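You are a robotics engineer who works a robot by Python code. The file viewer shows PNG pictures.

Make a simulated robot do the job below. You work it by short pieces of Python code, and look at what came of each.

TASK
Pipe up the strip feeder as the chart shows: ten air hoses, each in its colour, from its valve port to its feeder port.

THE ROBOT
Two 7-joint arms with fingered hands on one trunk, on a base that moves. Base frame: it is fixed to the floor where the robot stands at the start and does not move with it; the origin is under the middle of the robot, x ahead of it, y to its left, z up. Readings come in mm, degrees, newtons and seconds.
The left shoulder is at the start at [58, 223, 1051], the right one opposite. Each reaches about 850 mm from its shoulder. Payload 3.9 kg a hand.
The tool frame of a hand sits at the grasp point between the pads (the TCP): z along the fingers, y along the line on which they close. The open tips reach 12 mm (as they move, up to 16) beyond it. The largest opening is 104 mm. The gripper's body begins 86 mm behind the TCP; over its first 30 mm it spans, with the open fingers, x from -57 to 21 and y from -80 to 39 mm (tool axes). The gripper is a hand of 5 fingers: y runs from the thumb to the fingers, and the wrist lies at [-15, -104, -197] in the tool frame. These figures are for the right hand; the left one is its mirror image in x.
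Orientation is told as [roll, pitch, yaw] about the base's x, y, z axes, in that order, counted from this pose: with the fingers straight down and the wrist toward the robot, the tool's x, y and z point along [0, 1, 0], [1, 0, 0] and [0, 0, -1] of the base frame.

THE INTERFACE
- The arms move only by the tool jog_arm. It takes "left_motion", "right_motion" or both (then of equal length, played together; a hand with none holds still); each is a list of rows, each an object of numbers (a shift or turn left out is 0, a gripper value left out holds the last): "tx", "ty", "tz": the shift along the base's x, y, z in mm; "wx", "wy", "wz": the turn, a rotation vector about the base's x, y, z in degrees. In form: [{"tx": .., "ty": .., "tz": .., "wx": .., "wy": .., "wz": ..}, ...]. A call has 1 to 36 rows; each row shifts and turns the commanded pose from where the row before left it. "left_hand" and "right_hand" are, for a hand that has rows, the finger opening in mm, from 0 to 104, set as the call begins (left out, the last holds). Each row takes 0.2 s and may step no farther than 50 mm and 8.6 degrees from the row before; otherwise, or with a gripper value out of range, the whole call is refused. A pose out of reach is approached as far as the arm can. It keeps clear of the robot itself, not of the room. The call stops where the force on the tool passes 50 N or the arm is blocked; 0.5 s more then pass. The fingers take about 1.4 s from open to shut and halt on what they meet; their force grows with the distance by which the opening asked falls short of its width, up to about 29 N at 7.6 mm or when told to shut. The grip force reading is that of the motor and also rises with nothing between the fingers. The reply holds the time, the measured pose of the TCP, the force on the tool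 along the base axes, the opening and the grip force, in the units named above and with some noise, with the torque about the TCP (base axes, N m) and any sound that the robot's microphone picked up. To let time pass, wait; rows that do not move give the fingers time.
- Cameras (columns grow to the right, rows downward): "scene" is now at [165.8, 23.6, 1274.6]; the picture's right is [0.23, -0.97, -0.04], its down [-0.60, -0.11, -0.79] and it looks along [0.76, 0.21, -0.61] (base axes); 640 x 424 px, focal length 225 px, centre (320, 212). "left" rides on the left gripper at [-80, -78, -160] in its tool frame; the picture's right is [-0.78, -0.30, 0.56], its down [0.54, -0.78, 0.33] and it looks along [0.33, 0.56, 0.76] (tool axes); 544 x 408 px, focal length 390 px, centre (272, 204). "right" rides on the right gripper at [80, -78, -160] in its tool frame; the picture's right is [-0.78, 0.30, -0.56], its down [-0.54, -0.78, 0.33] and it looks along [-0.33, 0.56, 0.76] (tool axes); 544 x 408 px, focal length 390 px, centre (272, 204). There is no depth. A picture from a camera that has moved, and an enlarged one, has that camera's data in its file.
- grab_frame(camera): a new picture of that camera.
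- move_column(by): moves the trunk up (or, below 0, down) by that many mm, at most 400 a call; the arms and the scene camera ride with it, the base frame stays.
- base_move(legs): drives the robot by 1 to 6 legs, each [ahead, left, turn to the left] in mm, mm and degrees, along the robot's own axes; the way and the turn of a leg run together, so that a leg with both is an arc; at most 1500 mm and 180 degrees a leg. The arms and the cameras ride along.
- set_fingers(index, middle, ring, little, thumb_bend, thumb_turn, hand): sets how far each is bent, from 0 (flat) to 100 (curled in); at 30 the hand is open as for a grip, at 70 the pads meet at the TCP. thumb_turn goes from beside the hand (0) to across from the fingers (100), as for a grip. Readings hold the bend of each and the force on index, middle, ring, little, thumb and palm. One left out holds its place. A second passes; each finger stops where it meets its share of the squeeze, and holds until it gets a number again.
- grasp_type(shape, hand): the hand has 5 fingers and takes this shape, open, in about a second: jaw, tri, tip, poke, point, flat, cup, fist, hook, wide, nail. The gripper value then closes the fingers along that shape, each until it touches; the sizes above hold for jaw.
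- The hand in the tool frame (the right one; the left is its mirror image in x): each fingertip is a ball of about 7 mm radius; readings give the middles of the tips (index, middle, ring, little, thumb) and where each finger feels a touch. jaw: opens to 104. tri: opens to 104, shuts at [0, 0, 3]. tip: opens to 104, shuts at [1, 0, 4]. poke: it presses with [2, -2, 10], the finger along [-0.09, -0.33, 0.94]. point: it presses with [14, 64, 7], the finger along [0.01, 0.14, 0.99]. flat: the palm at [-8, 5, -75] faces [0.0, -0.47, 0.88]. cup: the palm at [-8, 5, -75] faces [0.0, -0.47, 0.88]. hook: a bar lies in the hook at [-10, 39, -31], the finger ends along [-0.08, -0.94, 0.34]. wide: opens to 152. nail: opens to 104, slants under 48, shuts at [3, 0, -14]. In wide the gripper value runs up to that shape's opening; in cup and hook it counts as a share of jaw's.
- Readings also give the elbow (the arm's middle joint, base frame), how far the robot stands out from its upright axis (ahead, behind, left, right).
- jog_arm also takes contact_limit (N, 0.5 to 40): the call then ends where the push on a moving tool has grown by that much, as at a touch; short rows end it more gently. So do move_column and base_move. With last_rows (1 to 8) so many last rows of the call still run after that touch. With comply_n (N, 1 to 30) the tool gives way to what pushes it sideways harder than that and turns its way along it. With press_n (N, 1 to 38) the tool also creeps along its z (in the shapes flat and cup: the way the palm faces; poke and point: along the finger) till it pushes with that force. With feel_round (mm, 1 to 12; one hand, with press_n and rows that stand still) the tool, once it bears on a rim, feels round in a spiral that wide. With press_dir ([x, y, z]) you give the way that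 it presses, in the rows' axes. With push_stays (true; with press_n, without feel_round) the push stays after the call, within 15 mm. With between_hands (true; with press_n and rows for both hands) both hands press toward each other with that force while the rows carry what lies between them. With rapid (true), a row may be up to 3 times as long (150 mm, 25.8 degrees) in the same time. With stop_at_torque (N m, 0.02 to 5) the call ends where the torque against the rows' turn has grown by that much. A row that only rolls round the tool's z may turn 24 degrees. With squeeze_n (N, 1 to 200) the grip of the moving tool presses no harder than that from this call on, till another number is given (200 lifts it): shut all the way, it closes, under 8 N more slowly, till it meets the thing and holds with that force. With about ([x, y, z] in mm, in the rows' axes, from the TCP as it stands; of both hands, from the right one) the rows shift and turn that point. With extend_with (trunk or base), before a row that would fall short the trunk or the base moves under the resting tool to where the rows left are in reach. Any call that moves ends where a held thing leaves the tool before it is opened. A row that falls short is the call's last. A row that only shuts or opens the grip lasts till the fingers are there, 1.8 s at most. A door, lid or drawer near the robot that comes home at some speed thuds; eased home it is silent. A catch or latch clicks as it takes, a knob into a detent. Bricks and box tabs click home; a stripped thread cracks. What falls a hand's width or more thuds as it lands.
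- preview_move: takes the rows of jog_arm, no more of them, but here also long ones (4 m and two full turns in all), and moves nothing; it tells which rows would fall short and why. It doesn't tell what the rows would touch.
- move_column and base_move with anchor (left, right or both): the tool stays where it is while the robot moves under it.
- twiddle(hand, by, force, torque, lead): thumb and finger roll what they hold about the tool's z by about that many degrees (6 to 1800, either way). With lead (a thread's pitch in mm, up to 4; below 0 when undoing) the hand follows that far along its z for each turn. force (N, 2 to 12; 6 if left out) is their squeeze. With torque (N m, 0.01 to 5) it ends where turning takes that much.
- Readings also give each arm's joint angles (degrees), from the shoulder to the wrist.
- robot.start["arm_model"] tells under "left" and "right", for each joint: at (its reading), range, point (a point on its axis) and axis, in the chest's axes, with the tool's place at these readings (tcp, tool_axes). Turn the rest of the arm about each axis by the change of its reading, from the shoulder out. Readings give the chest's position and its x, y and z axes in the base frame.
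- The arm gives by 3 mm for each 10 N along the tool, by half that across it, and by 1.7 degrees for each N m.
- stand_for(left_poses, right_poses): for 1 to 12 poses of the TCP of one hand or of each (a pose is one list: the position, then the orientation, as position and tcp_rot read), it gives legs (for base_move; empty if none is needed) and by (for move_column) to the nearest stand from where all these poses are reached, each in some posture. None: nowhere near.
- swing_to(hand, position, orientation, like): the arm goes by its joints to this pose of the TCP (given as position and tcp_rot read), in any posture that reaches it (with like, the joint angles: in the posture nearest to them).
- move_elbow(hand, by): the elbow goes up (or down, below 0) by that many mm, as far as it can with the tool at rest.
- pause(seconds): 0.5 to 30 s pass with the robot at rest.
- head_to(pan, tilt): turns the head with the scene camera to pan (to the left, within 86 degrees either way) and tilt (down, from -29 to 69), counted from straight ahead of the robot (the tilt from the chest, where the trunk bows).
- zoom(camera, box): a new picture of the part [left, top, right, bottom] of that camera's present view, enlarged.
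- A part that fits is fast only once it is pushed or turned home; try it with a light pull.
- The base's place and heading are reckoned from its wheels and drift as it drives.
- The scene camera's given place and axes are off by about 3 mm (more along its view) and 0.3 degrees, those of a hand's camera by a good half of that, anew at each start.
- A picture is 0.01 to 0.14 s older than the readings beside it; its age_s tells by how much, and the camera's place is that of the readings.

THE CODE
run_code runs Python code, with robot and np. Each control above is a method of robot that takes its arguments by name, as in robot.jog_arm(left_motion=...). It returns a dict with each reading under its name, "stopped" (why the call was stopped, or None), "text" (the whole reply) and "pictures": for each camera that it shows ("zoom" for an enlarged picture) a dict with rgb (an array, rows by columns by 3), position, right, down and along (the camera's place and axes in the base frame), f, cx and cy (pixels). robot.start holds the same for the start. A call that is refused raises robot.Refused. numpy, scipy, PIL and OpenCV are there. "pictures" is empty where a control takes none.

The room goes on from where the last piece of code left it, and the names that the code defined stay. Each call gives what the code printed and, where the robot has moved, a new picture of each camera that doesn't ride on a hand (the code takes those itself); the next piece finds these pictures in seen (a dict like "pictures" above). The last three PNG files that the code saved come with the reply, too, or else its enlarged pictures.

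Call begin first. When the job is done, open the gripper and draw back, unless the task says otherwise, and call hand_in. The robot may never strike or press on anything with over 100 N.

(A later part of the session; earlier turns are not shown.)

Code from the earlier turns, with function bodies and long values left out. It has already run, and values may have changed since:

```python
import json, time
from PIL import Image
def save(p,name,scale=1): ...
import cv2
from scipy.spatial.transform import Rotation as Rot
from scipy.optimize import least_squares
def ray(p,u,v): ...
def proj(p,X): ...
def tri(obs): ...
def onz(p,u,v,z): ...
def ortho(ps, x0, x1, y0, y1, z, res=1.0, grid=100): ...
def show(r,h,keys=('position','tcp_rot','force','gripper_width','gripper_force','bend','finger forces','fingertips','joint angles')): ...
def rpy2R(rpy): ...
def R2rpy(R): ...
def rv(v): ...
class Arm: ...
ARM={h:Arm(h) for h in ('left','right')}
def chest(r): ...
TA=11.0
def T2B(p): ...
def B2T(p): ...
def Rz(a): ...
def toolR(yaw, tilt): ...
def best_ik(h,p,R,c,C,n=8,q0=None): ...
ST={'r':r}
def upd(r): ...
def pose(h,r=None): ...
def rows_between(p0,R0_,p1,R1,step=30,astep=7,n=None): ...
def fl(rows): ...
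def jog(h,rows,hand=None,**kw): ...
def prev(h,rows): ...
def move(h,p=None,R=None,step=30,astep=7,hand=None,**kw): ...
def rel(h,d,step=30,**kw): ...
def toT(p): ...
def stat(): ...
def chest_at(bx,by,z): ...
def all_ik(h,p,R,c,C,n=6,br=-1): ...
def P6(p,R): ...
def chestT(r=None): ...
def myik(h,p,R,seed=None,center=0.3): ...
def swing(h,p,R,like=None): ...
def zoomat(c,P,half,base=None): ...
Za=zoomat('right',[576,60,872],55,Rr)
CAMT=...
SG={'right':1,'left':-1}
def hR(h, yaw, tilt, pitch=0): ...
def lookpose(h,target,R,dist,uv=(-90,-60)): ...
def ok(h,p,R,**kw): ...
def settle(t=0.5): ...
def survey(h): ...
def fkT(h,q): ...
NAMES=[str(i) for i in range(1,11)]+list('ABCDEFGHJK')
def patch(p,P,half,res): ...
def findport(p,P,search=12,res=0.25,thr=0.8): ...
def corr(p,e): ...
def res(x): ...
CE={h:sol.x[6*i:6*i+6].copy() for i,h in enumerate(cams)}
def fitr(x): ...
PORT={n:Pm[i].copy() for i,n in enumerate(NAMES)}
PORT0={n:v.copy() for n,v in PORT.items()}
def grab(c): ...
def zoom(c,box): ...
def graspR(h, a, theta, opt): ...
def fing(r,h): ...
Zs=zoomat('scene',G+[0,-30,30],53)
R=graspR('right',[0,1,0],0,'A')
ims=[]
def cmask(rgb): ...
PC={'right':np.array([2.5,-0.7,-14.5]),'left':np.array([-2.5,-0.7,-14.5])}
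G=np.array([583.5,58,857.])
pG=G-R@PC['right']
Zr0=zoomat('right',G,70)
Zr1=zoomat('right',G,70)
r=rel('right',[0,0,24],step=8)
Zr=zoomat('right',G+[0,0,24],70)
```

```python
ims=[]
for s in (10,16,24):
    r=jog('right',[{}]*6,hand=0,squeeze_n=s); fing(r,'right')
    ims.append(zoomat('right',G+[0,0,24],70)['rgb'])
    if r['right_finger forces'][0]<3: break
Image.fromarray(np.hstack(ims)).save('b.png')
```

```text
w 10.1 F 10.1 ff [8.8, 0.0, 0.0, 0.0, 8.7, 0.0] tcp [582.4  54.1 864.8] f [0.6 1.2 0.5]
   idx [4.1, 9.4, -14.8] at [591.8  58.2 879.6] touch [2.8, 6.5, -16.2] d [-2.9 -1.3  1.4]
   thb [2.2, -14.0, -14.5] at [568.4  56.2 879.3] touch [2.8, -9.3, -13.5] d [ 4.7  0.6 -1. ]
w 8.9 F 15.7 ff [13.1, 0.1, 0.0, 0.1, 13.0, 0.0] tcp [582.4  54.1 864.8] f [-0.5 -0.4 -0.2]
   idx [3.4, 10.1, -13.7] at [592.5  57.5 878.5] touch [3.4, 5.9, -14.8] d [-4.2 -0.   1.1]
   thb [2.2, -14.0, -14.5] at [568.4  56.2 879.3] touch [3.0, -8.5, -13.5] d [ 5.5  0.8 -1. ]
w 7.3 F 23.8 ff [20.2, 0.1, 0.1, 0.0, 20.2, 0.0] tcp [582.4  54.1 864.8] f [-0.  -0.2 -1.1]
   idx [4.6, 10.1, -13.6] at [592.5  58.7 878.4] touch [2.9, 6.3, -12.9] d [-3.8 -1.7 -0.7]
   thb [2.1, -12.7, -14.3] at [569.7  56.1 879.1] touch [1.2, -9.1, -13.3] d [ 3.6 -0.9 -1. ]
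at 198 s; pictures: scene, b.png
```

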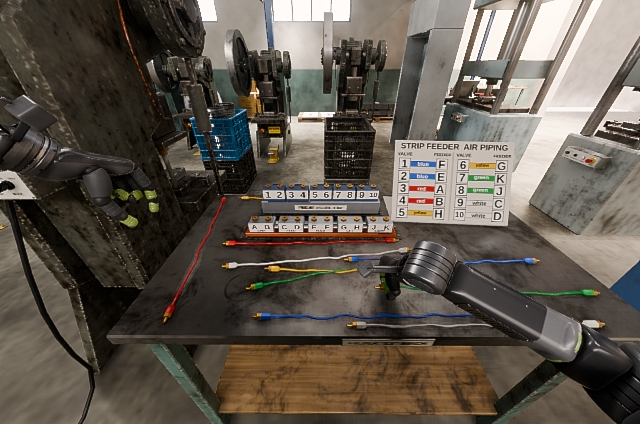

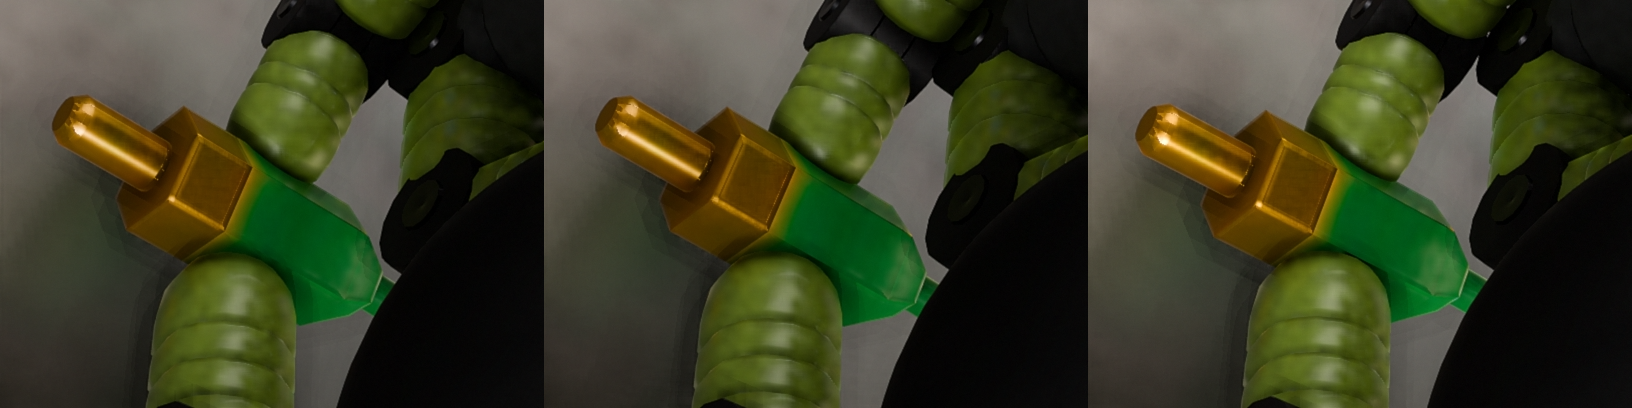

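```python
def pinch(h):
    p,R=pose(h); return p+R@PC[h]
def movec(h,c,R=None,**kw):
    R=pose(h)[1] if R is None else R
    return move(h,np.asarray(c,float)-R@PC[h],R,**kw)
r=jog('right',[{}]*3,hand=0,squeeze_n=18)
r=movec('right',[620,20,1000],step=15); fing(r,'right'); a1=zoomat('right',pinch('right'),70); s1=zoomat('scene',pinch('right')+[0,-80,-50],110)
r=movec('right',[680,50,1020],hR('right',30,-50),step=15,astep=5); fing(r,'right'); a2=zoomat('right',pinch('right'),70); s2=zoomat('scene',pinch('right')+[0,-80,-50],110)
Image.fromarray(np.hstack([a1['rgb'],a2['rgb']])).save('a.png');Image.fromarray(np.hstack([s1['rgb'],s2['rgb']])).save('b.png'); stat()
```

```text
w 7.2 F 17.9 ff [16.7, 0.0, 0.0, 0.1, 16.7, 0.0] tcp [620.5  18.9 985.9] f [-0.4 -1.4 -0.2]
   idx [3.6, 9.9, -13.5] at [630.4  22.6 999.4] touch [2.5, 6.2, -14.3] d [-3.7 -1.1  0.8]
   thb [3.1, -12.0, -14.5] at [ 608.5   22.  1000.4] touch [3.0, -9.4, -12.1] d [ 2.6 -0.1 -2.4]
w 7.2 F 17.2 ff [16.6, 0.1, 0.1, 0.1, 16.5, 0.0] tcp [ 688.2   37.8 1013.5] f [-0.4 -0.1 -0.7]
   idx [3.6, 9.9, -13.5] at [ 690.5   53.7 1019.4] touch [3.1, 6.5, -14.7] d [-3.2 -1.2  1.2]
   thb [3.1, -12.0, -14.5] at [ 671.2   43.2 1020.4] touch [3.2, -9.0, -12.9] d [ 3.2  0.5 -1.1]
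left [ 558.   551.5 1118.8] y [ 99. -17.  -0.] z [ -5. -26. -97.] w 32.1 F 0.2 q [ 80.  62. -31. 100.  86. -96.  28.] el [ 281.  735. 1089.]
right [ 688.2   37.8 1013.5] y [87. 50.  0.] z [ 38. -66. -64.] w 7.2 F 17.2 q [ 88.  33. -75. 102.  28. -91.  13.] el [ 397. -157. 1092.]
base [ 76.6 227.4] -0.3 chest [  77.1  229.4 1119.9] out [645.0, 399.0, 584.0, 455.0] t 204.0
at 204 s; pictures: scene, a.png, b.png
```

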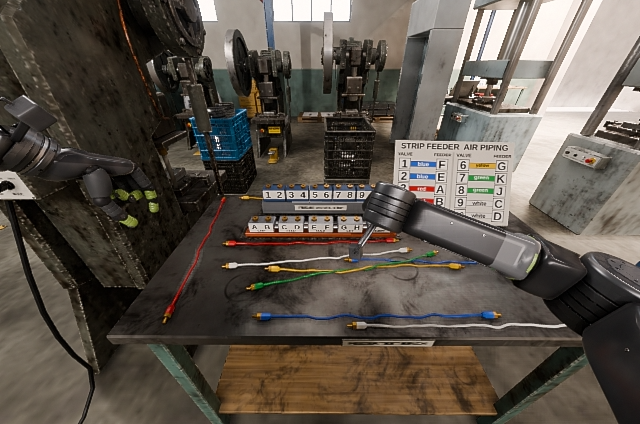

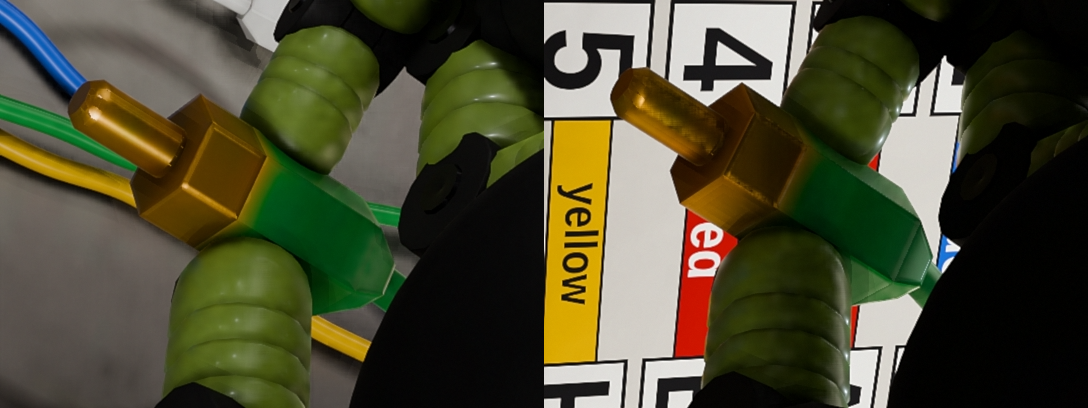

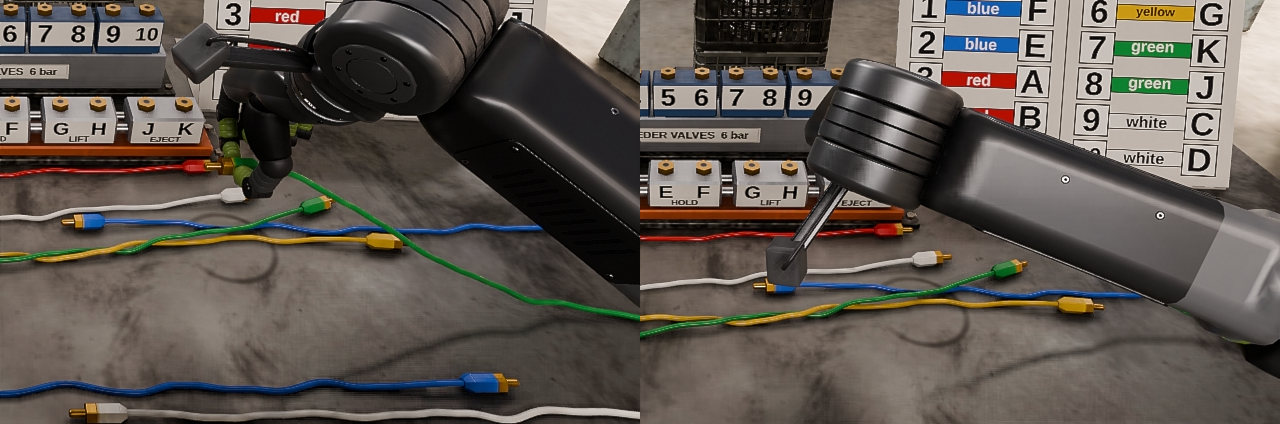

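```python
def margin(h,q): A=ARM[h]; return float(np.min(np.minimum(q-A.rng[:,0],A.rng[:,1]-q)))
def plan_look(h,target,dist,dirwant,wdir=1.0,zmin=1000,extra=None,uv=(-80,-60),top=5):
    out=[]; dirwant=np.array(dirwant,float)/np.linalg.norm(dirwant); q0=np.array(ST['r'][h+'_joint angles'])
    c=CAMT[h]; d=c['a']+c['r']*SG[h]*uv[0]/390+c['d']*uv[1]/390; d/=np.linalg.norm(d)
    cand=[]
    for yaw in range(-45,121,15):
        for tilt in range(-60,61,15):
            for pitch in range(-15,61,15):
                R=hR(h,yaw,tilt,pitch); ang=np.degrees(np.arccos(np.clip((R@d)@dirwant,-1,1)))
                if ang>25: continue
                p=lookpose(h,target,R,dist,uv)
                if p[2]<zmin or (extra and not extra(p,R)): continue
                cand.append((ang,yaw,tilt,pitch,p,R))
    cand.sort(key=lambda x:x[0])
    for ang,yaw,tilt,pitch,p,R in cand[:40]:
        q,ep,er,el=myik(h,p,R,q0)
        if ep>2 or er>1 or q[5]>0 or q[1]>88 or el[2]<960: continue
        out.append((wdir*ang-min(margin(h,q),25)+0.05*np.abs(q-q0).max(),yaw,tilt,pitch,p,R,q))
    out.sort(key=lambda x:x[0]); return out[:top]
o=plan_look('left',[690,-20,980],520,[0.15,-0.9,-0.4])
for x in o: print(round(x[0]),x[1:5],x[6].round(),ok('left',x[4],x[5]))
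```

```text
-20 (45, 60, 15, array([ 610.7,  312.1, 1041.3])) [ 59.  31. -26.  83. 104. -74.  18.] (True, 'every row is in reach')
-20 (75, 30, 30, array([ 685.3,  319.4, 1051.8])) [ 80.  21. -37.  47. 112. -85. -34.] (True, 'every row is in reach')
-18 (30, 60, 0, array([ 607.4,  303. , 1075.8])) [ 68.  34. -34.  84. 105. -74.  30.] (True, 'every row is in reach')
-18 (75, 15, 30, array([ 664.7,  313.8, 1070.9])) [ 76.  27. -36.  67. 107. -79. -33.] (True, 'every row is in reach')
-17 (90, -15, 30, array([ 698.2,  309. , 1089.7])) [ 83.  23. -38.  57. 109. -82. -69.] (True, 'every row is in reach')
at 204 s; pictures: scene
```

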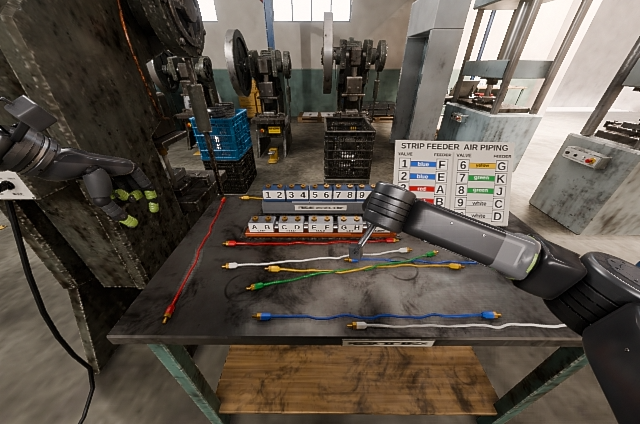

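```python
x=o[1]; move('left',x[4]+[0,40,0],x[5]); settle()
L=grab('left'); 
def upright(p,scale=1.0):
    # rotate picture so that world-up is up
    up=np.array([0,0,1.]); a=np.degrees(np.arctan2(up@p['right'],-(up@p['down'])))
    im=Image.fromarray(p['rgb'].astype(np.uint8)); 
    if scale!=1: im=im.resize((int(im.width*scale),int(im.height*scale)),Image.LANCZOS)
    return im.rotate(a,resample=Image.BICUBIC,expand=True)
upright(zoomat('left',[690,-40,970],150,L),1.5).save('a.png')
save(zoomat('right',pinch('right'),70),'b.png')
```

```text
at 207 s; pictures: scene, a.png, b.png
```

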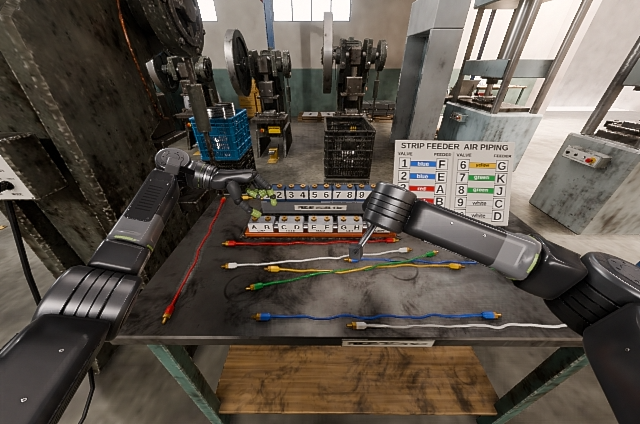

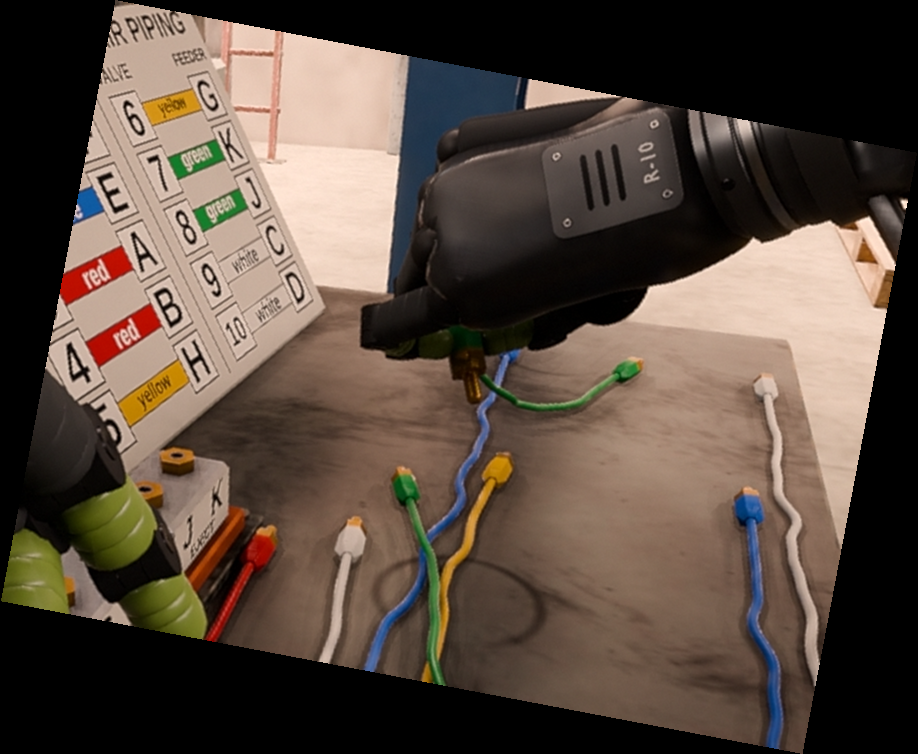

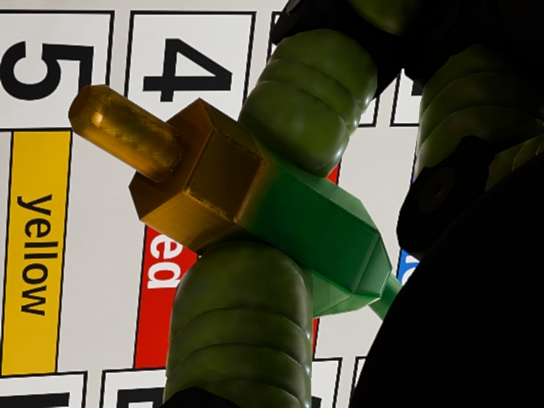

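```python
from scipy.optimize import minimize
from scipy.ndimage import map_coordinates
DIM=dict(rs=2.5,rt=1.4,c=1.2,s1=13.,s2=21.,s3=39.,s4=45.5,R=8.,R4=4.)
_k6=np.radians(np.arange(6)*60.); _k16=np.radians(np.arange(16)*22.5)
def pframe(a,roll,ref):
    a=a/np.linalg.norm(a); u=ref-a*(ref@a); u/=np.linalg.norm(u); v=np.cross(a,u); c,s=np.cos(np.radians(roll)),np.sin(np.radians(roll))
    return a,c*u+s*v,-s*u+c*v     # u = normal of one flat
def ring(tip,a,u,v,s,r,k): return tip-a*s+r*(np.outer(np.cos(k),u)+np.outer(np.sin(k),v))
def model_edges(p,tip,a,u,v,D=DIM):
    k=_k6+np.pi/6
    r1,r2,r3=[ring(tip,a,u,v,D[s],D['R'],k) for s in('s1','s2','s3')]; r4=ring(tip,a,u,v,D['s4'],D['R4'],k)
    cam=p['position']; fn=np.outer(np.cos(_k6),u)+np.outer(np.sin(_k6),v)  # face i between corners i-1 and i
    vis=((cam-r1)*fn).sum(1)>0; front=(cam-r1[0])@a>0
    sl=(D['R']-D['R4'])*.866/(D['s4']-D['s3']); tv=((cam-r3)*(fn-sl*a)).sum(1)>0
    q1,q2,q3,q4=[proj(p,x) for x in (r1,r2,r3,r4)]
    E=[]
    for i in range(6):
        j=(i+1)%6
        if vis[i] or vis[j]:
            w=1.0 if vis[i]!=vis[j] else 0.5
            E.append((q1[i],q2[i],w)); E.append((q2[i],q3[i],w*0.6))
        if vis[i] or front: E.append((q1[i-1],q1[i],1.0 if vis[i]!=front else 0.6))
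        if vis[i]: E.append((q2[i-1],q2[i],0.25))
        if vis[i]!=tv[i]: E.append((q3[i-1],q3[i],0.5))
        if tv[i]!=tv[j]: E.append((q3[i],q4[i],0.6))
    st=proj(p,np.vstack([ring(tip,a,u,v,0,D['rt'],_k16),ring(tip,a,u,v,D['c'],D['rs'],_k16),ring(tip,a,u,v,D['s1'],D['rs'],_k16)])).astype(np.float32)
    hi=cv2.convexHull(st,returnPoints=False)[:,0]
    body=cv2.convexHull(np.vstack([q1,q3,q4]).astype(np.float32))
    ES=[]
    for i in range(len(hi)):
        A,B=hi[i-1],hi[i]
        if A>=32 and B>=32: continue
        ES.append((st[A],st[B],1.5))
    return E,ES,st[hi],body,front,(q1,q2,q3,q4)
def inpoly(P,poly):
    poly=poly.reshape(-1,2); e=np.roll(poly,-1,0)-poly; c=e[None,:,0]*(P[:,None,1]-poly[None,:,1])-e[None,:,1]*(P[:,None,0]-poly[None,:,0])
    return (c>=0).all(1)|(c<=0).all(1)
def samples(E,sp):
    A=np.array([e[0] for e in E]);B=np.array([e[1] for e in E]);w=np.array([e[2] for e in E]); L=np.linalg.norm(B-A,axis=1)+1e-6
    n=np.maximum(1,np.round(L/sp)).astype(int); idx=np.repeat(np.arange(len(E)),n); t=(np.arange(n.sum())-np.repeat(np.cumsum(n)-n,n)+0.5)/n[idx]
    d=(B-A)/L[:,None]; return A[idx]+(B-A)[idx]*t[:,None],np.stack([-d[idx,1],d[idx,0]],1),(w*L/n)[idx]
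def model_samples(p,tip,a,u,v,D=DIM):
    E,ES,sh,body,front,_=model_edges(p,tip,a,u,v,D); sc=p['f']/((tip-p['position'])@p['along'])
    P1,N1,W1=samples(E,0.8*sc); P2,N2,W2=samples(ES,0.6*sc)
    if front: W1=W1*~inpoly(P1,sh)
    else: W2=W2*~inpoly(P2,body)
    return np.vstack([P1,P2]),np.vstack([N1,N2]),np.r_[W1,W2]/sc
def gradmaps(p,sig):
    key=('g',round(sig,2))
    if key not in p:
        f=np.sqrt(p['rgb'].astype(np.float32)+4); f=np.dstack([f.mean(-1),(f[...,0]-f[...,1])*1.2,(f[...,0]+f[...,1])*0.5-f[...,2]]); f=cv2.GaussianBlur(f,(0,0),sig)
        gx=cv2.Sobel(f,cv2.CV_32F,1,0)/8*sig*2.5; gy=cv2.Sobel(f,cv2.CV_32F,0,1)/8*sig*2.5
        p[key]=np.dstack([(gx*gx).sum(-1),(gx*gy).sum(-1),(gy*gy).sum(-1)])
    return p[key]
def escore(p,tip,a,u,v,smm,D=DIM):
    P,N,W=model_samples(p,tip,a,u,v,D)
    if 'sc' not in p: p['sc']=p['f']/((tip-p['position'])@p['along'])
    G=gradmaps(p,max(0.8,smm*p['sc']))
    g=cv2.remap(G,(P[:,0]-.5).astype(np.float32)[None],(P[:,1]-.5).astype(np.float32)[None],cv2.INTER_LINEAR)[0]
    e=np.sqrt(np.maximum(0,g[:,0]*N[:,0]**2+2*g[:,1]*N[:,0]*N[:,1]+g[:,2]*N[:,1]**2)); t=np.sqrt(np.maximum(0,g[:,0]*N[:,1]**2-2*g[:,1]*N[:,0]*N[:,1]+g[:,2]*N[:,0]**2))
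    e=np.maximum(e-0.7*t,0)
    return float((W*e/(e+2.0)).sum()/W.sum())
def overlay(p,tip,a,u,v,D=DIM,scale=1.0,extra=()):
    im=cv2.resize(p['rgb'].astype(np.uint8),None,fx=scale,fy=scale,interpolation=cv2.INTER_CUBIC)
    P,N,W=model_samples(p,tip,a,u,v,D)
    for q,w in zip(P,W):
        if w>0: cv2.circle(im,(int(q[0]*scale*16-8),int(q[1]*scale*16-8)),16,(255,0,255),-1,cv2.LINE_AA,4)
    for X in extra:
        q=proj(p,X)*scale; cv2.drawMarker(im,(int(q[0]),int(q[1])),(0,255,255),cv2.MARKER_CROSS,9,1)
    return im
Za2=corr(Za,CE['right']); Zs0=None
keys=list(DIM)
def unp(x):
    D=dict(zip(keys,x[5:])); D['R']=8.0
    a=np.array([np.sin(np.radians(x[3])),np.cos(np.radians(x[3])),np.sin(np.radians(x[4]))]); return x[:3],*pframe(a,0,np.array([0,0,1.])),D
x=np.r_[584.4,85.9,857,0,0,[DIM[k] for k in keys]]
for s in (0.5,0.25,0.12):
    def f(x): t,a,u,v,D=unp(x); return -escore(Za2,t,a,u,v,s,D)
    o_=minimize(f,x,method='Powell',options=dict(xtol=0.01,ftol=1e-4,direc=np.eye(len(x))*0.3)); x=o_.x; print(round(o_.fun,3),np.round(x,2).tolist())
t,a,u,v,D=unp(x); Image.fromarray(overlay(Za2,t,a,u,v,D,2)).save('a.png')
```

```text
-0.671 [584.76, 85.07, 857.0, 0.02, 0.15, 3.02, 2.01, 1.1, 13.13, 22.36, 38.49, 44.73, 8.0, 3.93]
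-0.655 [584.79, 85.11, 857.07, 0.41, 0.41, 3.03, 2.01, 1.17, 13.06, 22.94, 38.56, 44.81, 8.0, 3.93]
-0.569 [584.76, 85.13, 857.08, 0.42, 0.48, 3.03, 1.99, 1.2, 12.88, 22.97, 38.68, 44.75, 8.0, 4.0]
at 207 s; pictures: a.png
```

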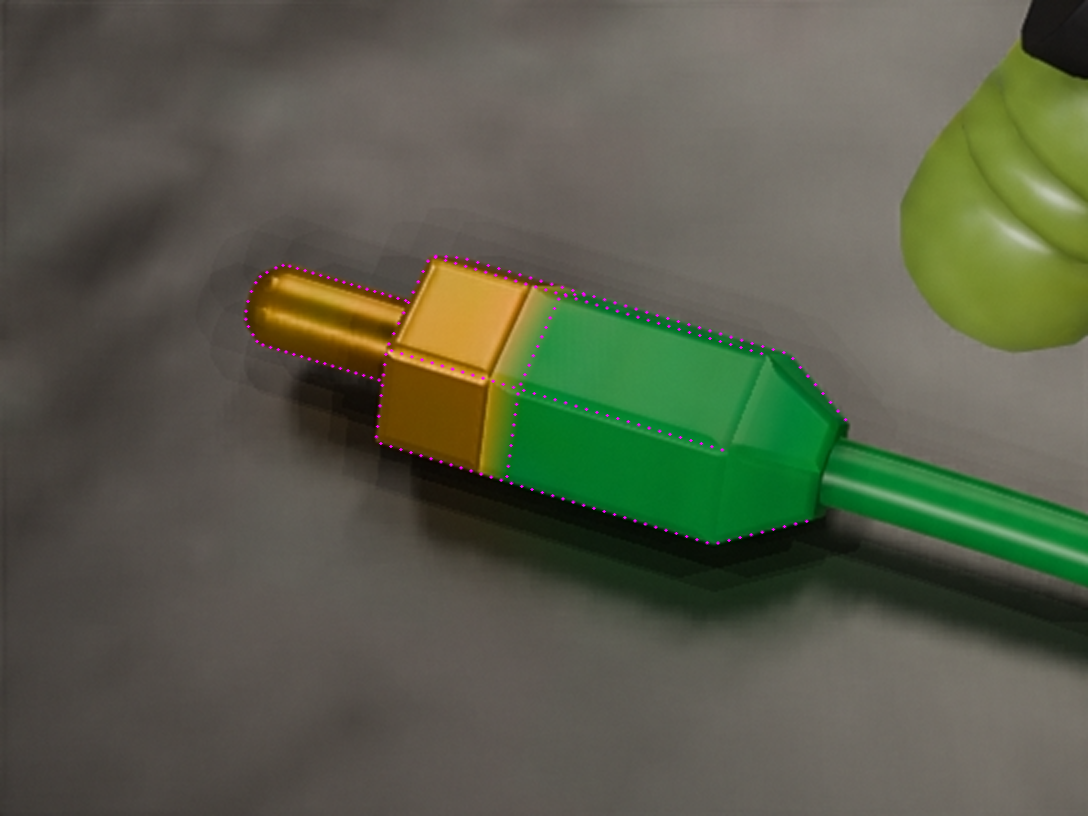

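```python
DIM.update(rs=3.0,rt=2.0,c=1.2,s1=13.,s2=21.,s3=38.8,s4=45.,R=8.05,R4=4.)
def cem(f,mu,sd,n=150,it=8,el=0.15,seed=0,lo=None,hi=None):
    g=np.random.default_rng(seed); mu=np.array(mu,float); C=np.diag(np.array(sd,float)**2); best=(f(mu),mu.copy())
    for i in range(it):
        X=g.multivariate_normal(mu,C,n); X[0]=best[1]; s=np.array([f(x) for x in X]); o=np.argsort(s)[:max(4,int(n*el))]
        if s[o[0]]<best[0]: best=(s[o[0]],X[o[0]].copy())
        w=np.log(len(o)+0.5)-np.log(np.arange(1,len(o)+1)); w/=w.sum(); m2=w@X[o]; d=X[o]-m2; C=0.75*(d.T*w)@d+0.25*C; mu=m2
    return best
def polish(f,x,sd,nfev=400):
    x=np.array(x,float); sim=np.vstack([x,x+np.diag(sd)])
    o=minimize(f,x,method='Nelder-Mead',options=dict(initial_simplex=sim,maxfev=nfev,xatol=0.02,fatol=1e-4,adaptive=True)); return o.fun,o.x
def brassmap(p):
    if 'bm' not in p:
        hsv=cv2.cvtColor(cv2.GaussianBlur(p['rgb'].astype(np.uint8),(0,0),1.5),cv2.COLOR_RGB2HSV_FULL).astype(np.float32); H=hsv[...,0]*360/256
        b=np.clip((hsv[...,1]/255-0.35)/0.2,0,1)*np.clip((H-14)/6,0,1)*np.clip((56-H)/6,0,1)*np.clip((hsv[...,2]-12)/12,0,1)
        p['bm']=b.astype(np.float32)
    return p['bm']
def bscore(p,tip,a,smm=0.8):
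    # brass inside the stem and hex, none around the stem
    if 'sc' not in p: p['sc']=p['f']/((tip-p['position'])@p['along'])
    key=('b',smm)
    if key not in p: p[key]=cv2.GaussianBlur(brassmap(p),(0,0),max(0.7,smm*p['sc']))
    d=tip-p['position']; d/=np.linalg.norm(d); n=np.cross(a,d); sn=np.linalg.norm(n); n/=sn; k=1/max(sn,0.4)
    Pin=[(1.5,0),(4,0),(7,0),(10,0),(4,1.5),(4,-1.5),(15,5),(15,-5),(19,5),(19,-5),(17,0)]
    Po=[(-3.5*k,0),(-2*k,3.5),(-2*k,-3.5),(1,5),(1,-5),(4,5.2),(4,-5.2),(17,10.5),(17,-10.5)]
    Q=np.array(Pin+Po); uv=proj(p,tip-np.outer(Q[:,0],a)+np.outer(Q[:,1],n)).astype(np.float32)
    v=cv2.remap(p[key],uv[None,:,0]-.5,uv[None,:,1]-.5,cv2.INTER_LINEAR)[0]
    return float(v[:len(Pin)].mean()-v[len(Pin):].mean())
HOLD={}
def hold_unp(h,x,p,R,pc):
    th,ph=np.radians(x[0]),np.radians(x[1]); at=np.array([np.cos(th)*np.cos(ph),np.sin(ph),np.sin(th)*np.cos(ph)])
    nt=np.array([-np.sin(th),0,np.cos(th)]); tt=pc+at*x[2]+nt*x[3]+np.array([0,1,0])*x[4]
    return (p+R@tt,)+pframe(R@at,x[5],R[:,1]),tt,at
def inhand(h,th0,sd=12,views=None,s0=28,name='h.png',quiet=False,x0=None):
    # th0: angle of plug axis from tool x toward tool z
    p,R=pose(h); T=np.array(ST['r'][h+'_fingertips']); pc=(T[0]+T[4])/2+[0,0.3,0]
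    at=np.array([np.cos(np.radians(th0)),0,np.sin(np.radians(th0))])
    V=[zoomat(h,p+R@(pc+at*10),75)]+list(views or [])
    def pri(x): return 0.004*((x[1]/6)**2+(x[3]/2.5)**2+(x[4]/1.2)**2+((x[2]-s0)/8)**2+((x[0]-th0)/(3*sd))**2)
    def f1(x):
        g,_,_=hold_unp(h,x,p,R,pc); return -np.mean([escore(v,*g,0.7)+0.5*bscore(v,g[0],g[1]) for v in V])+2*pri(x)
    def f2(x,s):
        g,_,_=hold_unp(h,x,p,R,pc); return -np.mean([escore(v,*g,s) for v in V])+pri(x)
    if x0 is None: _,x=cem(f1,[th0,0,s0,0,0,0],[sd,4,3,2,1,12],n=120,it=7)
    else: _,x=cem(f1,x0,[sd,2,1.5,1,0.5,4],n=60,it=5)
    c=[]
    for dr in ((0,20,40) if x0 is None else (0,)):
        y=x.copy(); y[5]+=dr; c.append(polish(lambda x:f2(x,0.45),y,[4,3,1,1,1,10],300))
    _,x=min(c,key=lambda t:t[0]); s,x=polish(lambda x:f2(x,0.2),x,[2,1,.4,.4,.4,4],350); x[5]=(x[5]+30)%60-30
    g,tt,at=hold_unp(h,x,p,R,pc); HOLD[h]=dict(x=x,tip=tt,a=at,score=-s,pc=pc)
    ims=[overlay(v,*g) for v in V]; ims=[cv2.resize(i,(int(i.shape[1]*408/i.shape[0]),408)) for i in ims]; HOLD[h]['im']=np.hstack(ims)
    if name: Image.fromarray(HOLD[h]['im']).save(name)
    if not quiet: print('inhand',h,'th,ph,s,n,y,roll',x,'score %.2f'%-s,'tip',g[0],'axis',g[1]*100)
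    return g
t0=time.time(); L=zoomat('left',pinch('right')+[0,0,-10],45)
g=inhand('right',-10); print(time.time()-t0)
Image.fromarray(overlay(L,*g)).save('b.png')
```

```text
inhand right th,ph,s,n,y,roll [-3.6 -1.8 25.9  2.  -0.2 17.5] score 0.55 tip [671.8  61.6 999. ] axis [-37.   58.4 -72.2]
7.510426044464111
at 207 s; pictures: h.png, b.png
```

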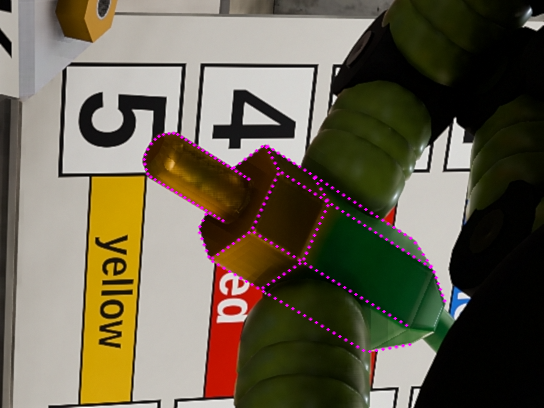

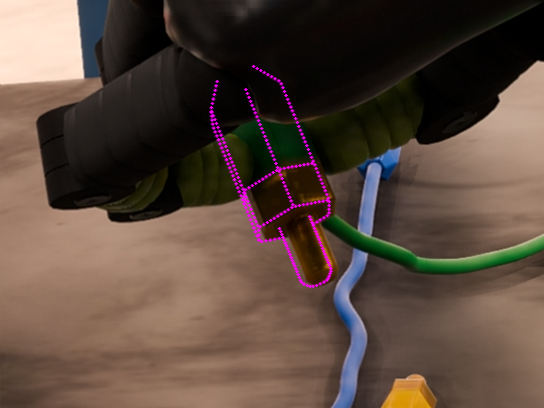

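```python
Rn=hR('right',80,-75); c=np.array([730,40,1010.]); print(ok('right',c-Rn@PC['right'],Rn))
r=movec('right',c,Rn,step=15,astep=5); settle(); fing(r,'right'); stat()
L=grab('left'); upright(zoomat('left',[720,-40,970],150,L),1.5).save('a.png')
save(zoomat('scene',[720,-80,970],110),'b.png',1.5)
g=inhand('right',-4,x0=HOLD['right']['x'])
```

```text
(True, 'every row is in reach')
w 7.6 F 18.0 ff [16.1, 0.0, 0.1, 0.0, 16.1, 0.0] tcp [ 743.    38.5 1009.6] f [ 0.2 -0.1  0. ]
   idx [3.6, 9.9, -13.5] at [ 730.9   50.6 1009.6] touch [3.4, 6.9, -14.0] d [-0.9 -2.9  0.3]
   thb [2.7, -12.7, -14.7] at [ 726.2   28.5 1010.8] touch [2.2, -8.9, -13.2] d [2.2 3.5 0.1]
left [ 686.1  357.2 1051.8] y [ 47. -77.  43.] z [-29. -59. -75.] w 32.1 F 0.0 q [ 79.  22. -29.  44. 106. -92. -36.] el [ 417.  562. 1053.]
right [ 743.2   39.  1009.4] y [17. 99.  0.] z [ 95. -16. -26.] w 7.6 F 18.5 q [ 84.  53. -83. 102.  24. -23. -20.] el [ 323. -242. 1082.]
base [ 76.6 227.4] -0.3 chest [  75.8  226.6 1122.7] out [694.0, 399.0, 407.0, 542.0] t 210.9
inhand right th,ph,s,n,y,roll [-3.  -0.4 26.8  2.3  0.2 16.4] score 0.49 tip [722.8  41.4 983.8] axis [-30.3   4.5 -95.2]
at 211 s; pictures: scene, a.png, b.png, h.png
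```

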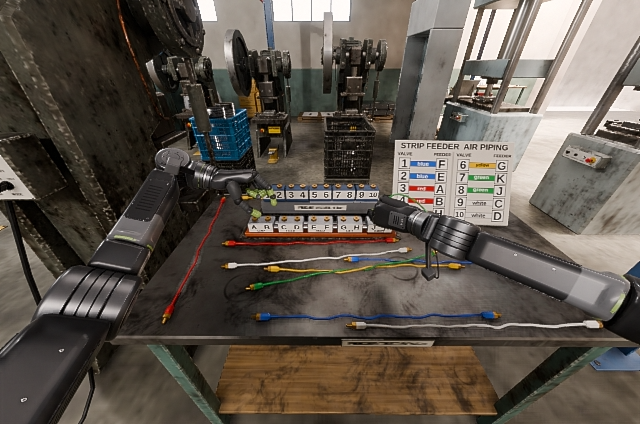

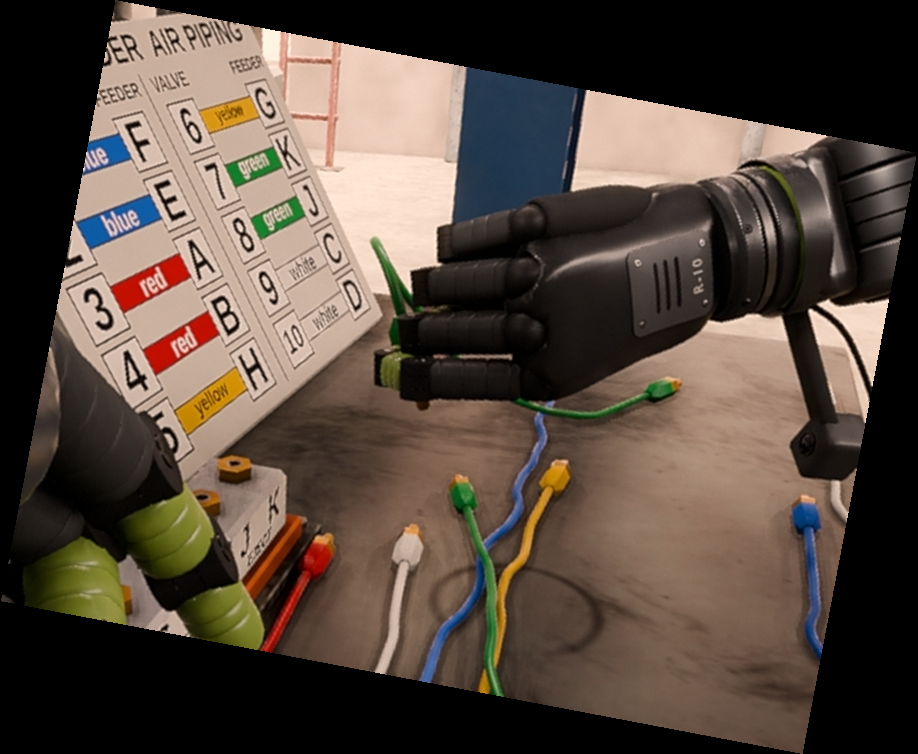

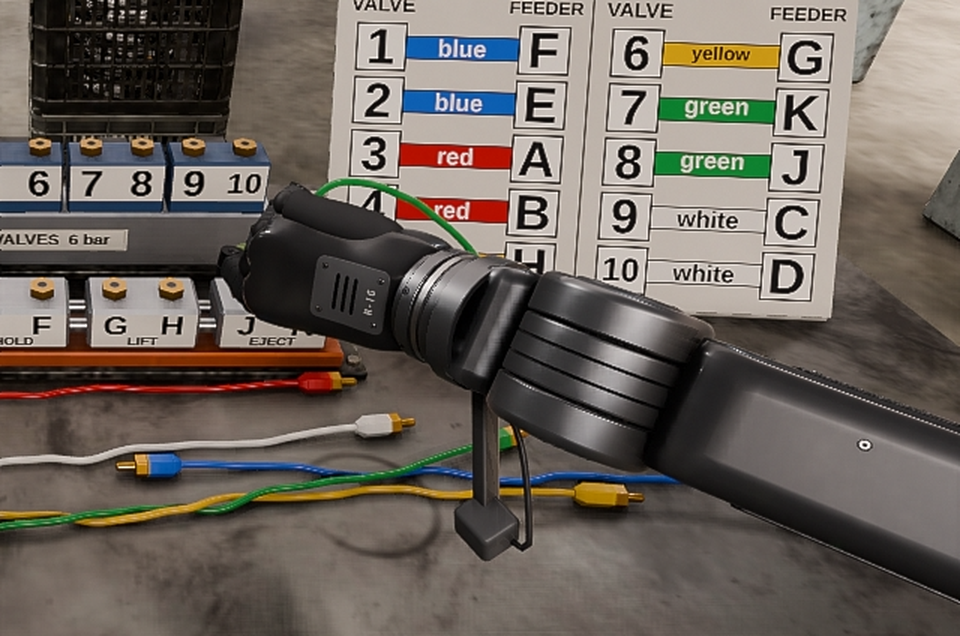

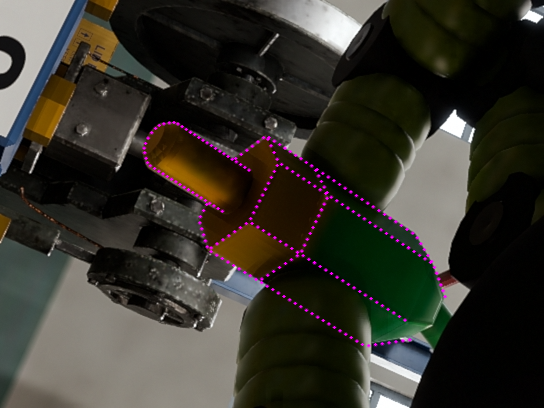

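```python
HOME={'left':(np.array([540,600,1120.]),hR('left',10,15)),'right':(np.array([540,-150,1120.]),hR('right',10,15))}
def home(h):
    b=ST['r']['robot x, y, heading']; b=B2T([b[0],b[1],0]); p,R=HOME[h]; return move(h,p+[b[0]-77,b[1]-227,0],R)
home('left')
R=hR('right',0,0)
movec('right',[620,80,980],R,step=15,astep=5)
movec('right',[590,130,880],R,step=12)
r=rel('right',[0,0,-26],step=3,contact_limit=2); fing(r,'right')
r=jog('right',[{}]*5,hand=28); fing(r,'right')
rel('right',[0,0,60],step=15); home('right')
def topview(x0=440,x1=1120,y0=-520,y1=720,z=857,res=1.0,name='m.png'):
    S=grab('scene'); tiles=[S]
    c=proj(S,np.array([[x,y,z] for x in (x0,x1) for y in (y0,y1)])); u0,v0=np.maximum(c.min(0),0); u1,v1=np.minimum(c.max(0),[640,424])
    nu=int(np.ceil((u1-u0)/200)); nv=int(np.ceil((v1-v0)/130))
    for i in range(nu):
        for j in range(nv):
            tiles.append(zoom('scene',[max(0,u0+(u1-u0)*i/nu-2),max(0,v0+(v1-v0)*j/nv-2),min(640,u0+(u1-u0)*(i+1)/nu+2),min(424,v0+(v1-v0)*(j+1)/nv+2)]))
    ortho(tiles,x0,x1,y0,y1,z,res,grid=50 if res<0.7 else 100).save(name)
topview()
```

```text
STOPPED: stopped in row 9 (right hand): the force on the tool changed by as much as was asked; the commanded pose now lies on the row's line, as far along as the tool got
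w 7.4 F 18.2 ff [17.0, 0.1, 0.0, 0.0, 16.3, 0.0] tcp [589.9 127.5 843.6] f [-0.5 -0.2  0.9]
   idx [3.6, 9.9, -13.5] at [599.9 131.  857. ] touch [4.0, 5.9, -13.6] d [-4.   0.4  0.1]
   thb [2.7, -12.7, -14.7] at [577.3 130.2 858.4] touch [1.9, -7.8, -14.2] d [ 4.9 -0.8 -0.5]
w 28.3 F 0.1 ff [0.1, 0.1, 0.0, 0.0, 0.0, 0.1] tcp [589.9 127.5 843.7] f [0.9 0.4 0.8]
   idx [2.0, 21.4, -13.1] at [611.3 129.4 856.7]
   thb [2.0, -21.8, -15.1] at [568.1 129.5 858.9]
at 231 s; pictures: scene, m.png
```

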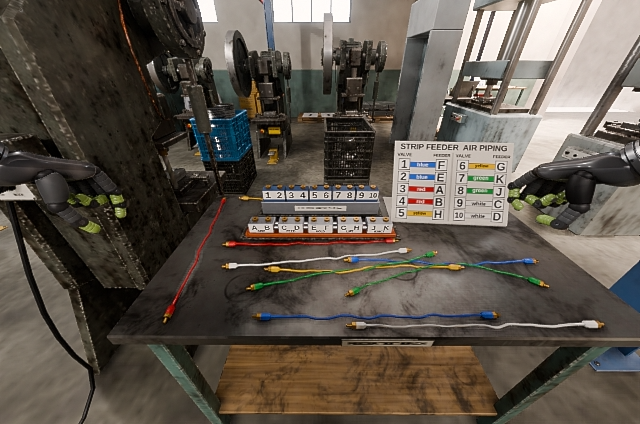

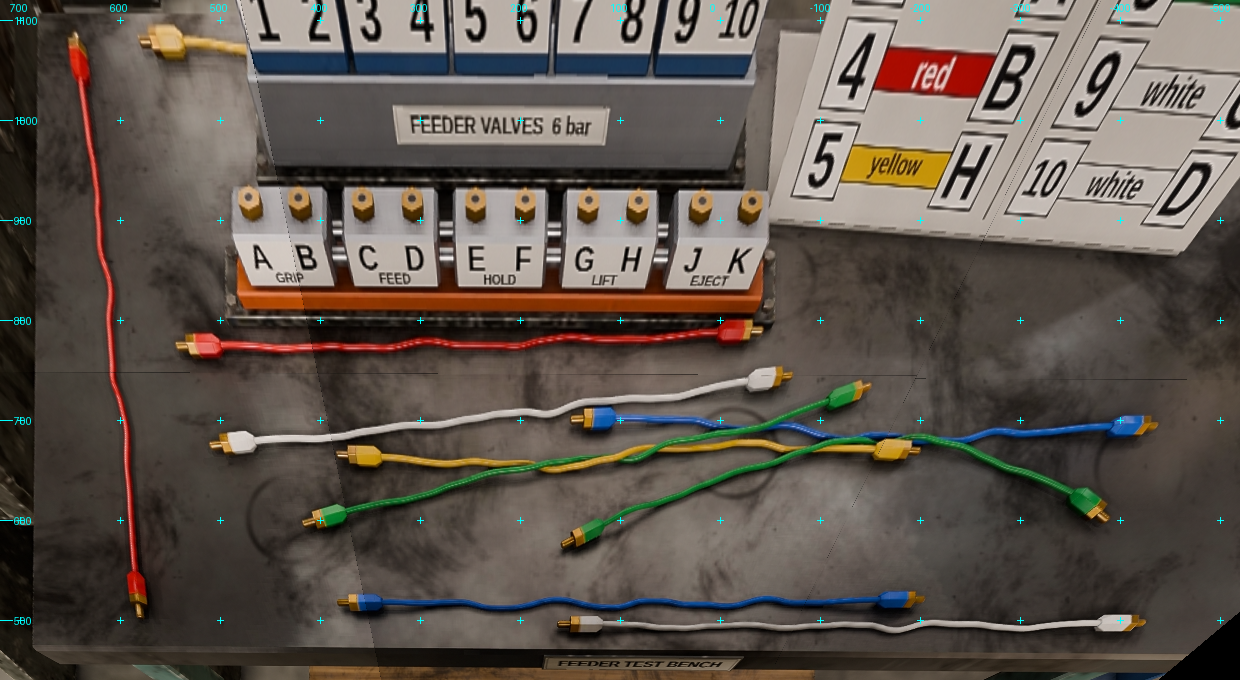

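```python
def baseT():
    b=ST['r']['robot x, y, heading']; return np.r_[B2T([b[0],b[1],0])[:2],b[2]-TA]
def base_to(X,Y,hd=0.0,**kw):
    b=baseT(); d=Rz(-b[2])@np.array([X-b[0],Y-b[1],0]); legs=[[float(d[0]),float(d[1]),0.]]
    if abs(hd-b[2])>1.5: legs.append([0.,0.,float(hd-b[2])])
    r=upd(robot.base_move(legs=legs,**kw)); print('base',baseT()); return r
def look_at(P):
    b=baseT(); c,C=chestT(); d=C.T@(np.asarray(P,float)-(c+C@np.array([100,0,240.])))
    upd(robot.head_to(pan=float(np.clip(np.degrees(np.arctan2(d[1],d[0])),-80,80)),tilt=float(np.clip(np.degrees(np.arctan2(-d[2],np.hypot(d[0],d[1]))),-25,65))))
REG=np.zeros(4); USED=set()
def regP(x): 
    c=np.array([900,220,0.]); return {n:Rz(x[3])@(v-c)+c+x[:3] for n,v in PORT0.items()}
def register(views=None,search=12,quiet=False,scene=True):
    global PORT,REG
    V=list(views or [])
    if scene:
        S=grab('scene'); V+=[zoomat('scene',PORT['5']*0.5+PORT['E']*0.5+[0,dy,0],58,S) for dy in (115,-135)]
    ob=[]
    for p in V:
        for n in NAMES:
            if n in USED: continue
            o=findport(p,PORT[n],search=search)
            if o: ob.append((p,n,o[0]))
    if len(ob)<2: print('register: too few',len(ob)); return
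    def f(x):
        P=regP(x); return np.r_[np.concatenate([(proj(p,P[n])-uv)*((P[n]-p['position'])@p['along'])/p['f'] for p,n,uv in ob]),x[2]/0.3,(x[3]-REG[3])/0.6]
    s=least_squares(f,REG,loss='soft_l1',f_scale=0.5); REG=s.x; PORT=regP(REG)
    if not quiet: print('register',len(ob),np.round(REG,2).tolist(),'rms %.2f'%np.sqrt((s.fun[:-2]**2).mean()))
def lie_unp(x):
    y,e=np.radians(x[2]),np.radians(x[4]); a=np.array([np.cos(y)*np.cos(e),np.sin(y)*np.cos(e),np.sin(e)])
    return (np.array([x[0],x[1],x[3]])+22*a,)+pframe(a,x[5],np.array([0,0,1.]))
def fitlie(V,c,ang,sp=6,sa=10,name='l.png',z=857.,flat=True):
    # c: middle of the plug, ang: direction of its tip (deg from X_t)
    sz,se,sr=(0.6,1.5,4) if flat else (5,10,30)
    def pri(x): return 0.004*(((x[3]-z)/sz)**2+(x[4]/se)**2+(x[5]/sr)**2)
    def f1(y):
        g=lie_unp([*y,z,0,0]); return -np.mean([escore(v,*g,1.0)+0.7*bscore(v,g[0],g[1],1.2) for v in V])
    def f2(x,s):
        g=lie_unp(x); return -np.mean([escore(v,*g,s) for v in V])+pri(x)
    _,y=cem(f1,[c[0],c[1],ang],[sp,sp,sa],n=120 if sp>4 else 50,it=6 if sp>4 else 4)
    cs=[polish(lambda x:f2(x,0.5),[*y,z,0,r0],[1,1,3,.5,2,8],250) for r0 in ((0,) if flat else (0,20,-20))]; _,x=min(cs,key=lambda t:t[0])
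    s,x=polish(lambda x:f2(x,0.25),x,[.4,.4,1,.3,1,3],200)
    g=lie_unp(x); ims=[overlay(v,*g) for v in V]; ims=[cv2.resize(i,(int(i.shape[1]*408/i.shape[0]),408)) for i in ims]
    if name: Image.fromarray(np.hstack(ims)).save(name)
    print('lying',x,'score %.2f'%-s); return x
HOME={'left':(np.array([470,590,1110.]),hR('left',10,15)),'right':(np.array([470,-140,1110.]),hR('right',10,15))}
home('left');home('right')
base_to(110,400); look_at([800,300,900]); settle(); register()
xl=fitlie([zoomat('scene',[678,488,857],53)],[678,488],97)
```

```text
base [109.7 400.2  -0.1]
register 26 [-0.13, -2.43, 0.01, 0.05] rms 0.06
lying [676.6 485.   97.1 857.    0.2  -1. ] score 0.51
at 238 s; pictures: scene, l.png
```

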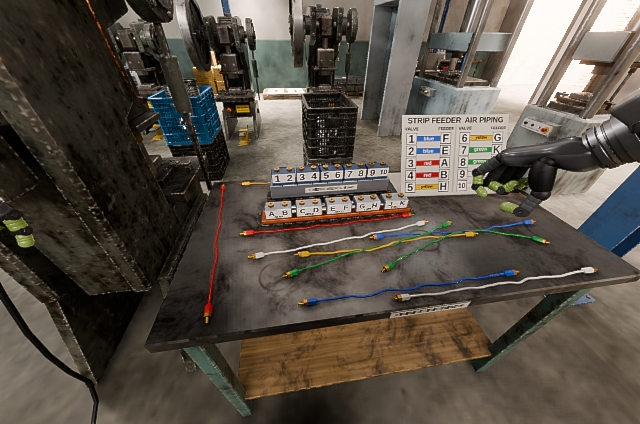

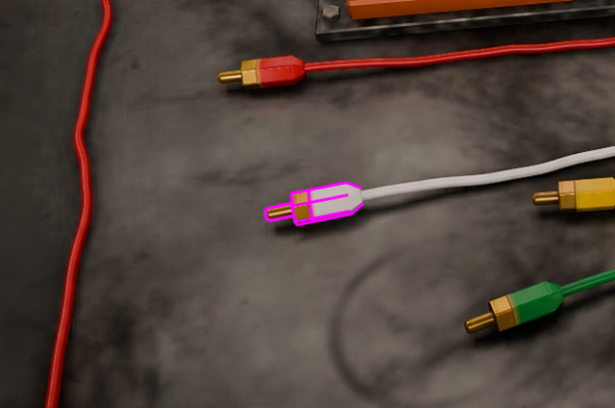

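```python
def goto(h,c,R,**kw):
    p=np.asarray(c,float)-R@PC[h]; o,t=ok(h,p,R)
    if not o: raise RuntimeError(t)
    return move(h,p,R,**kw)
def fine(h,c,R,n=2,tol=0.5):
    for i in range(n):
        settle(); e=np.asarray(c,float)-pinch(h); er=np.degrees(Rot.from_matrix(R@pose(h)[1].T).magnitude())
        if np.linalg.norm(e)<tol and er<0.5: break
        movec(h,c,R)
def hover(h,x,theta=30,opt='A',s=30.5,w=26,flat=True,H=70,refit=True):
    g=lie_unp(x); R=graspR(h,g[1],theta+x[4]*(0 if flat else 1),opt); G=g[0]-s*g[1]
    goto(h,G+[0,0,H],R,hand=w,step=35,astep=7); goto(h,G+[0,0,22],R,step=20); settle()
    if refit: x=fitlie([zoomat(h,x[[0,1,3]],70)],x[:2],x[2],sp=2,sa=3,flat=flat,z=x[3] if not flat else 857.)
    g=lie_unp(x); R=graspR(h,g[1],theta,opt); G=g[0]-s*g[1]
    movec(h,G+[0,0,14],R); fine(h,G+[0,0,14],R,1)
    return x,G,R
def down(h,depth=20):
    r=rel(h,[0,0,-depth],step=2,contact_limit=2.5); r=jog(h,[{}]*3,press_n=3,press_dir=[0,0,-1]); fing(r,h); return r
def shut(h,sq=5):
    r=jog(h,[{}]*10,hand=0,squeeze_n=sq,press_n=3,press_dir=[0,0,-1]); fing(r,h); return r
h='right'
xl,G,R=hover(h,xl); r=down(h)
a0=zoomat(h,G,70); s0=zoomat('scene',G+[0,-20,10],53)
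Image.fromarray(np.hstack([a0['rgb'],s0['rgb'][:408]])).save('a.png')
```

```text
lying [674.  486.   96.9 856.9  -0.2   1. ] score 0.59
STOPPED: stopped in row 8 (right hand): the force on the tool changed by as much as was asked; the commanded pose now lies on the row's line, as far along as the tool got
w 27.0 F 0.0 ff [0.3, 1.9, 0.0, 0.1, 0.0, 0.0] tcp [675.1 483.5 844.8] f [-0.4 -0.8  1.8]
   idx [2.0, 20.4, -13.4] at [695.9 480.9 857.4]
   mid [-8.9, -3.7, -47.1] at [675.  452.  881.1] touch [-8.7, 2.7, -23.9] d [  5.   12.4 -20. ]
   thb [1.7, -21.8, -15.2] at [654.1 474.8 858.8]
at 249 s; pictures: scene, l.png, a.png
```

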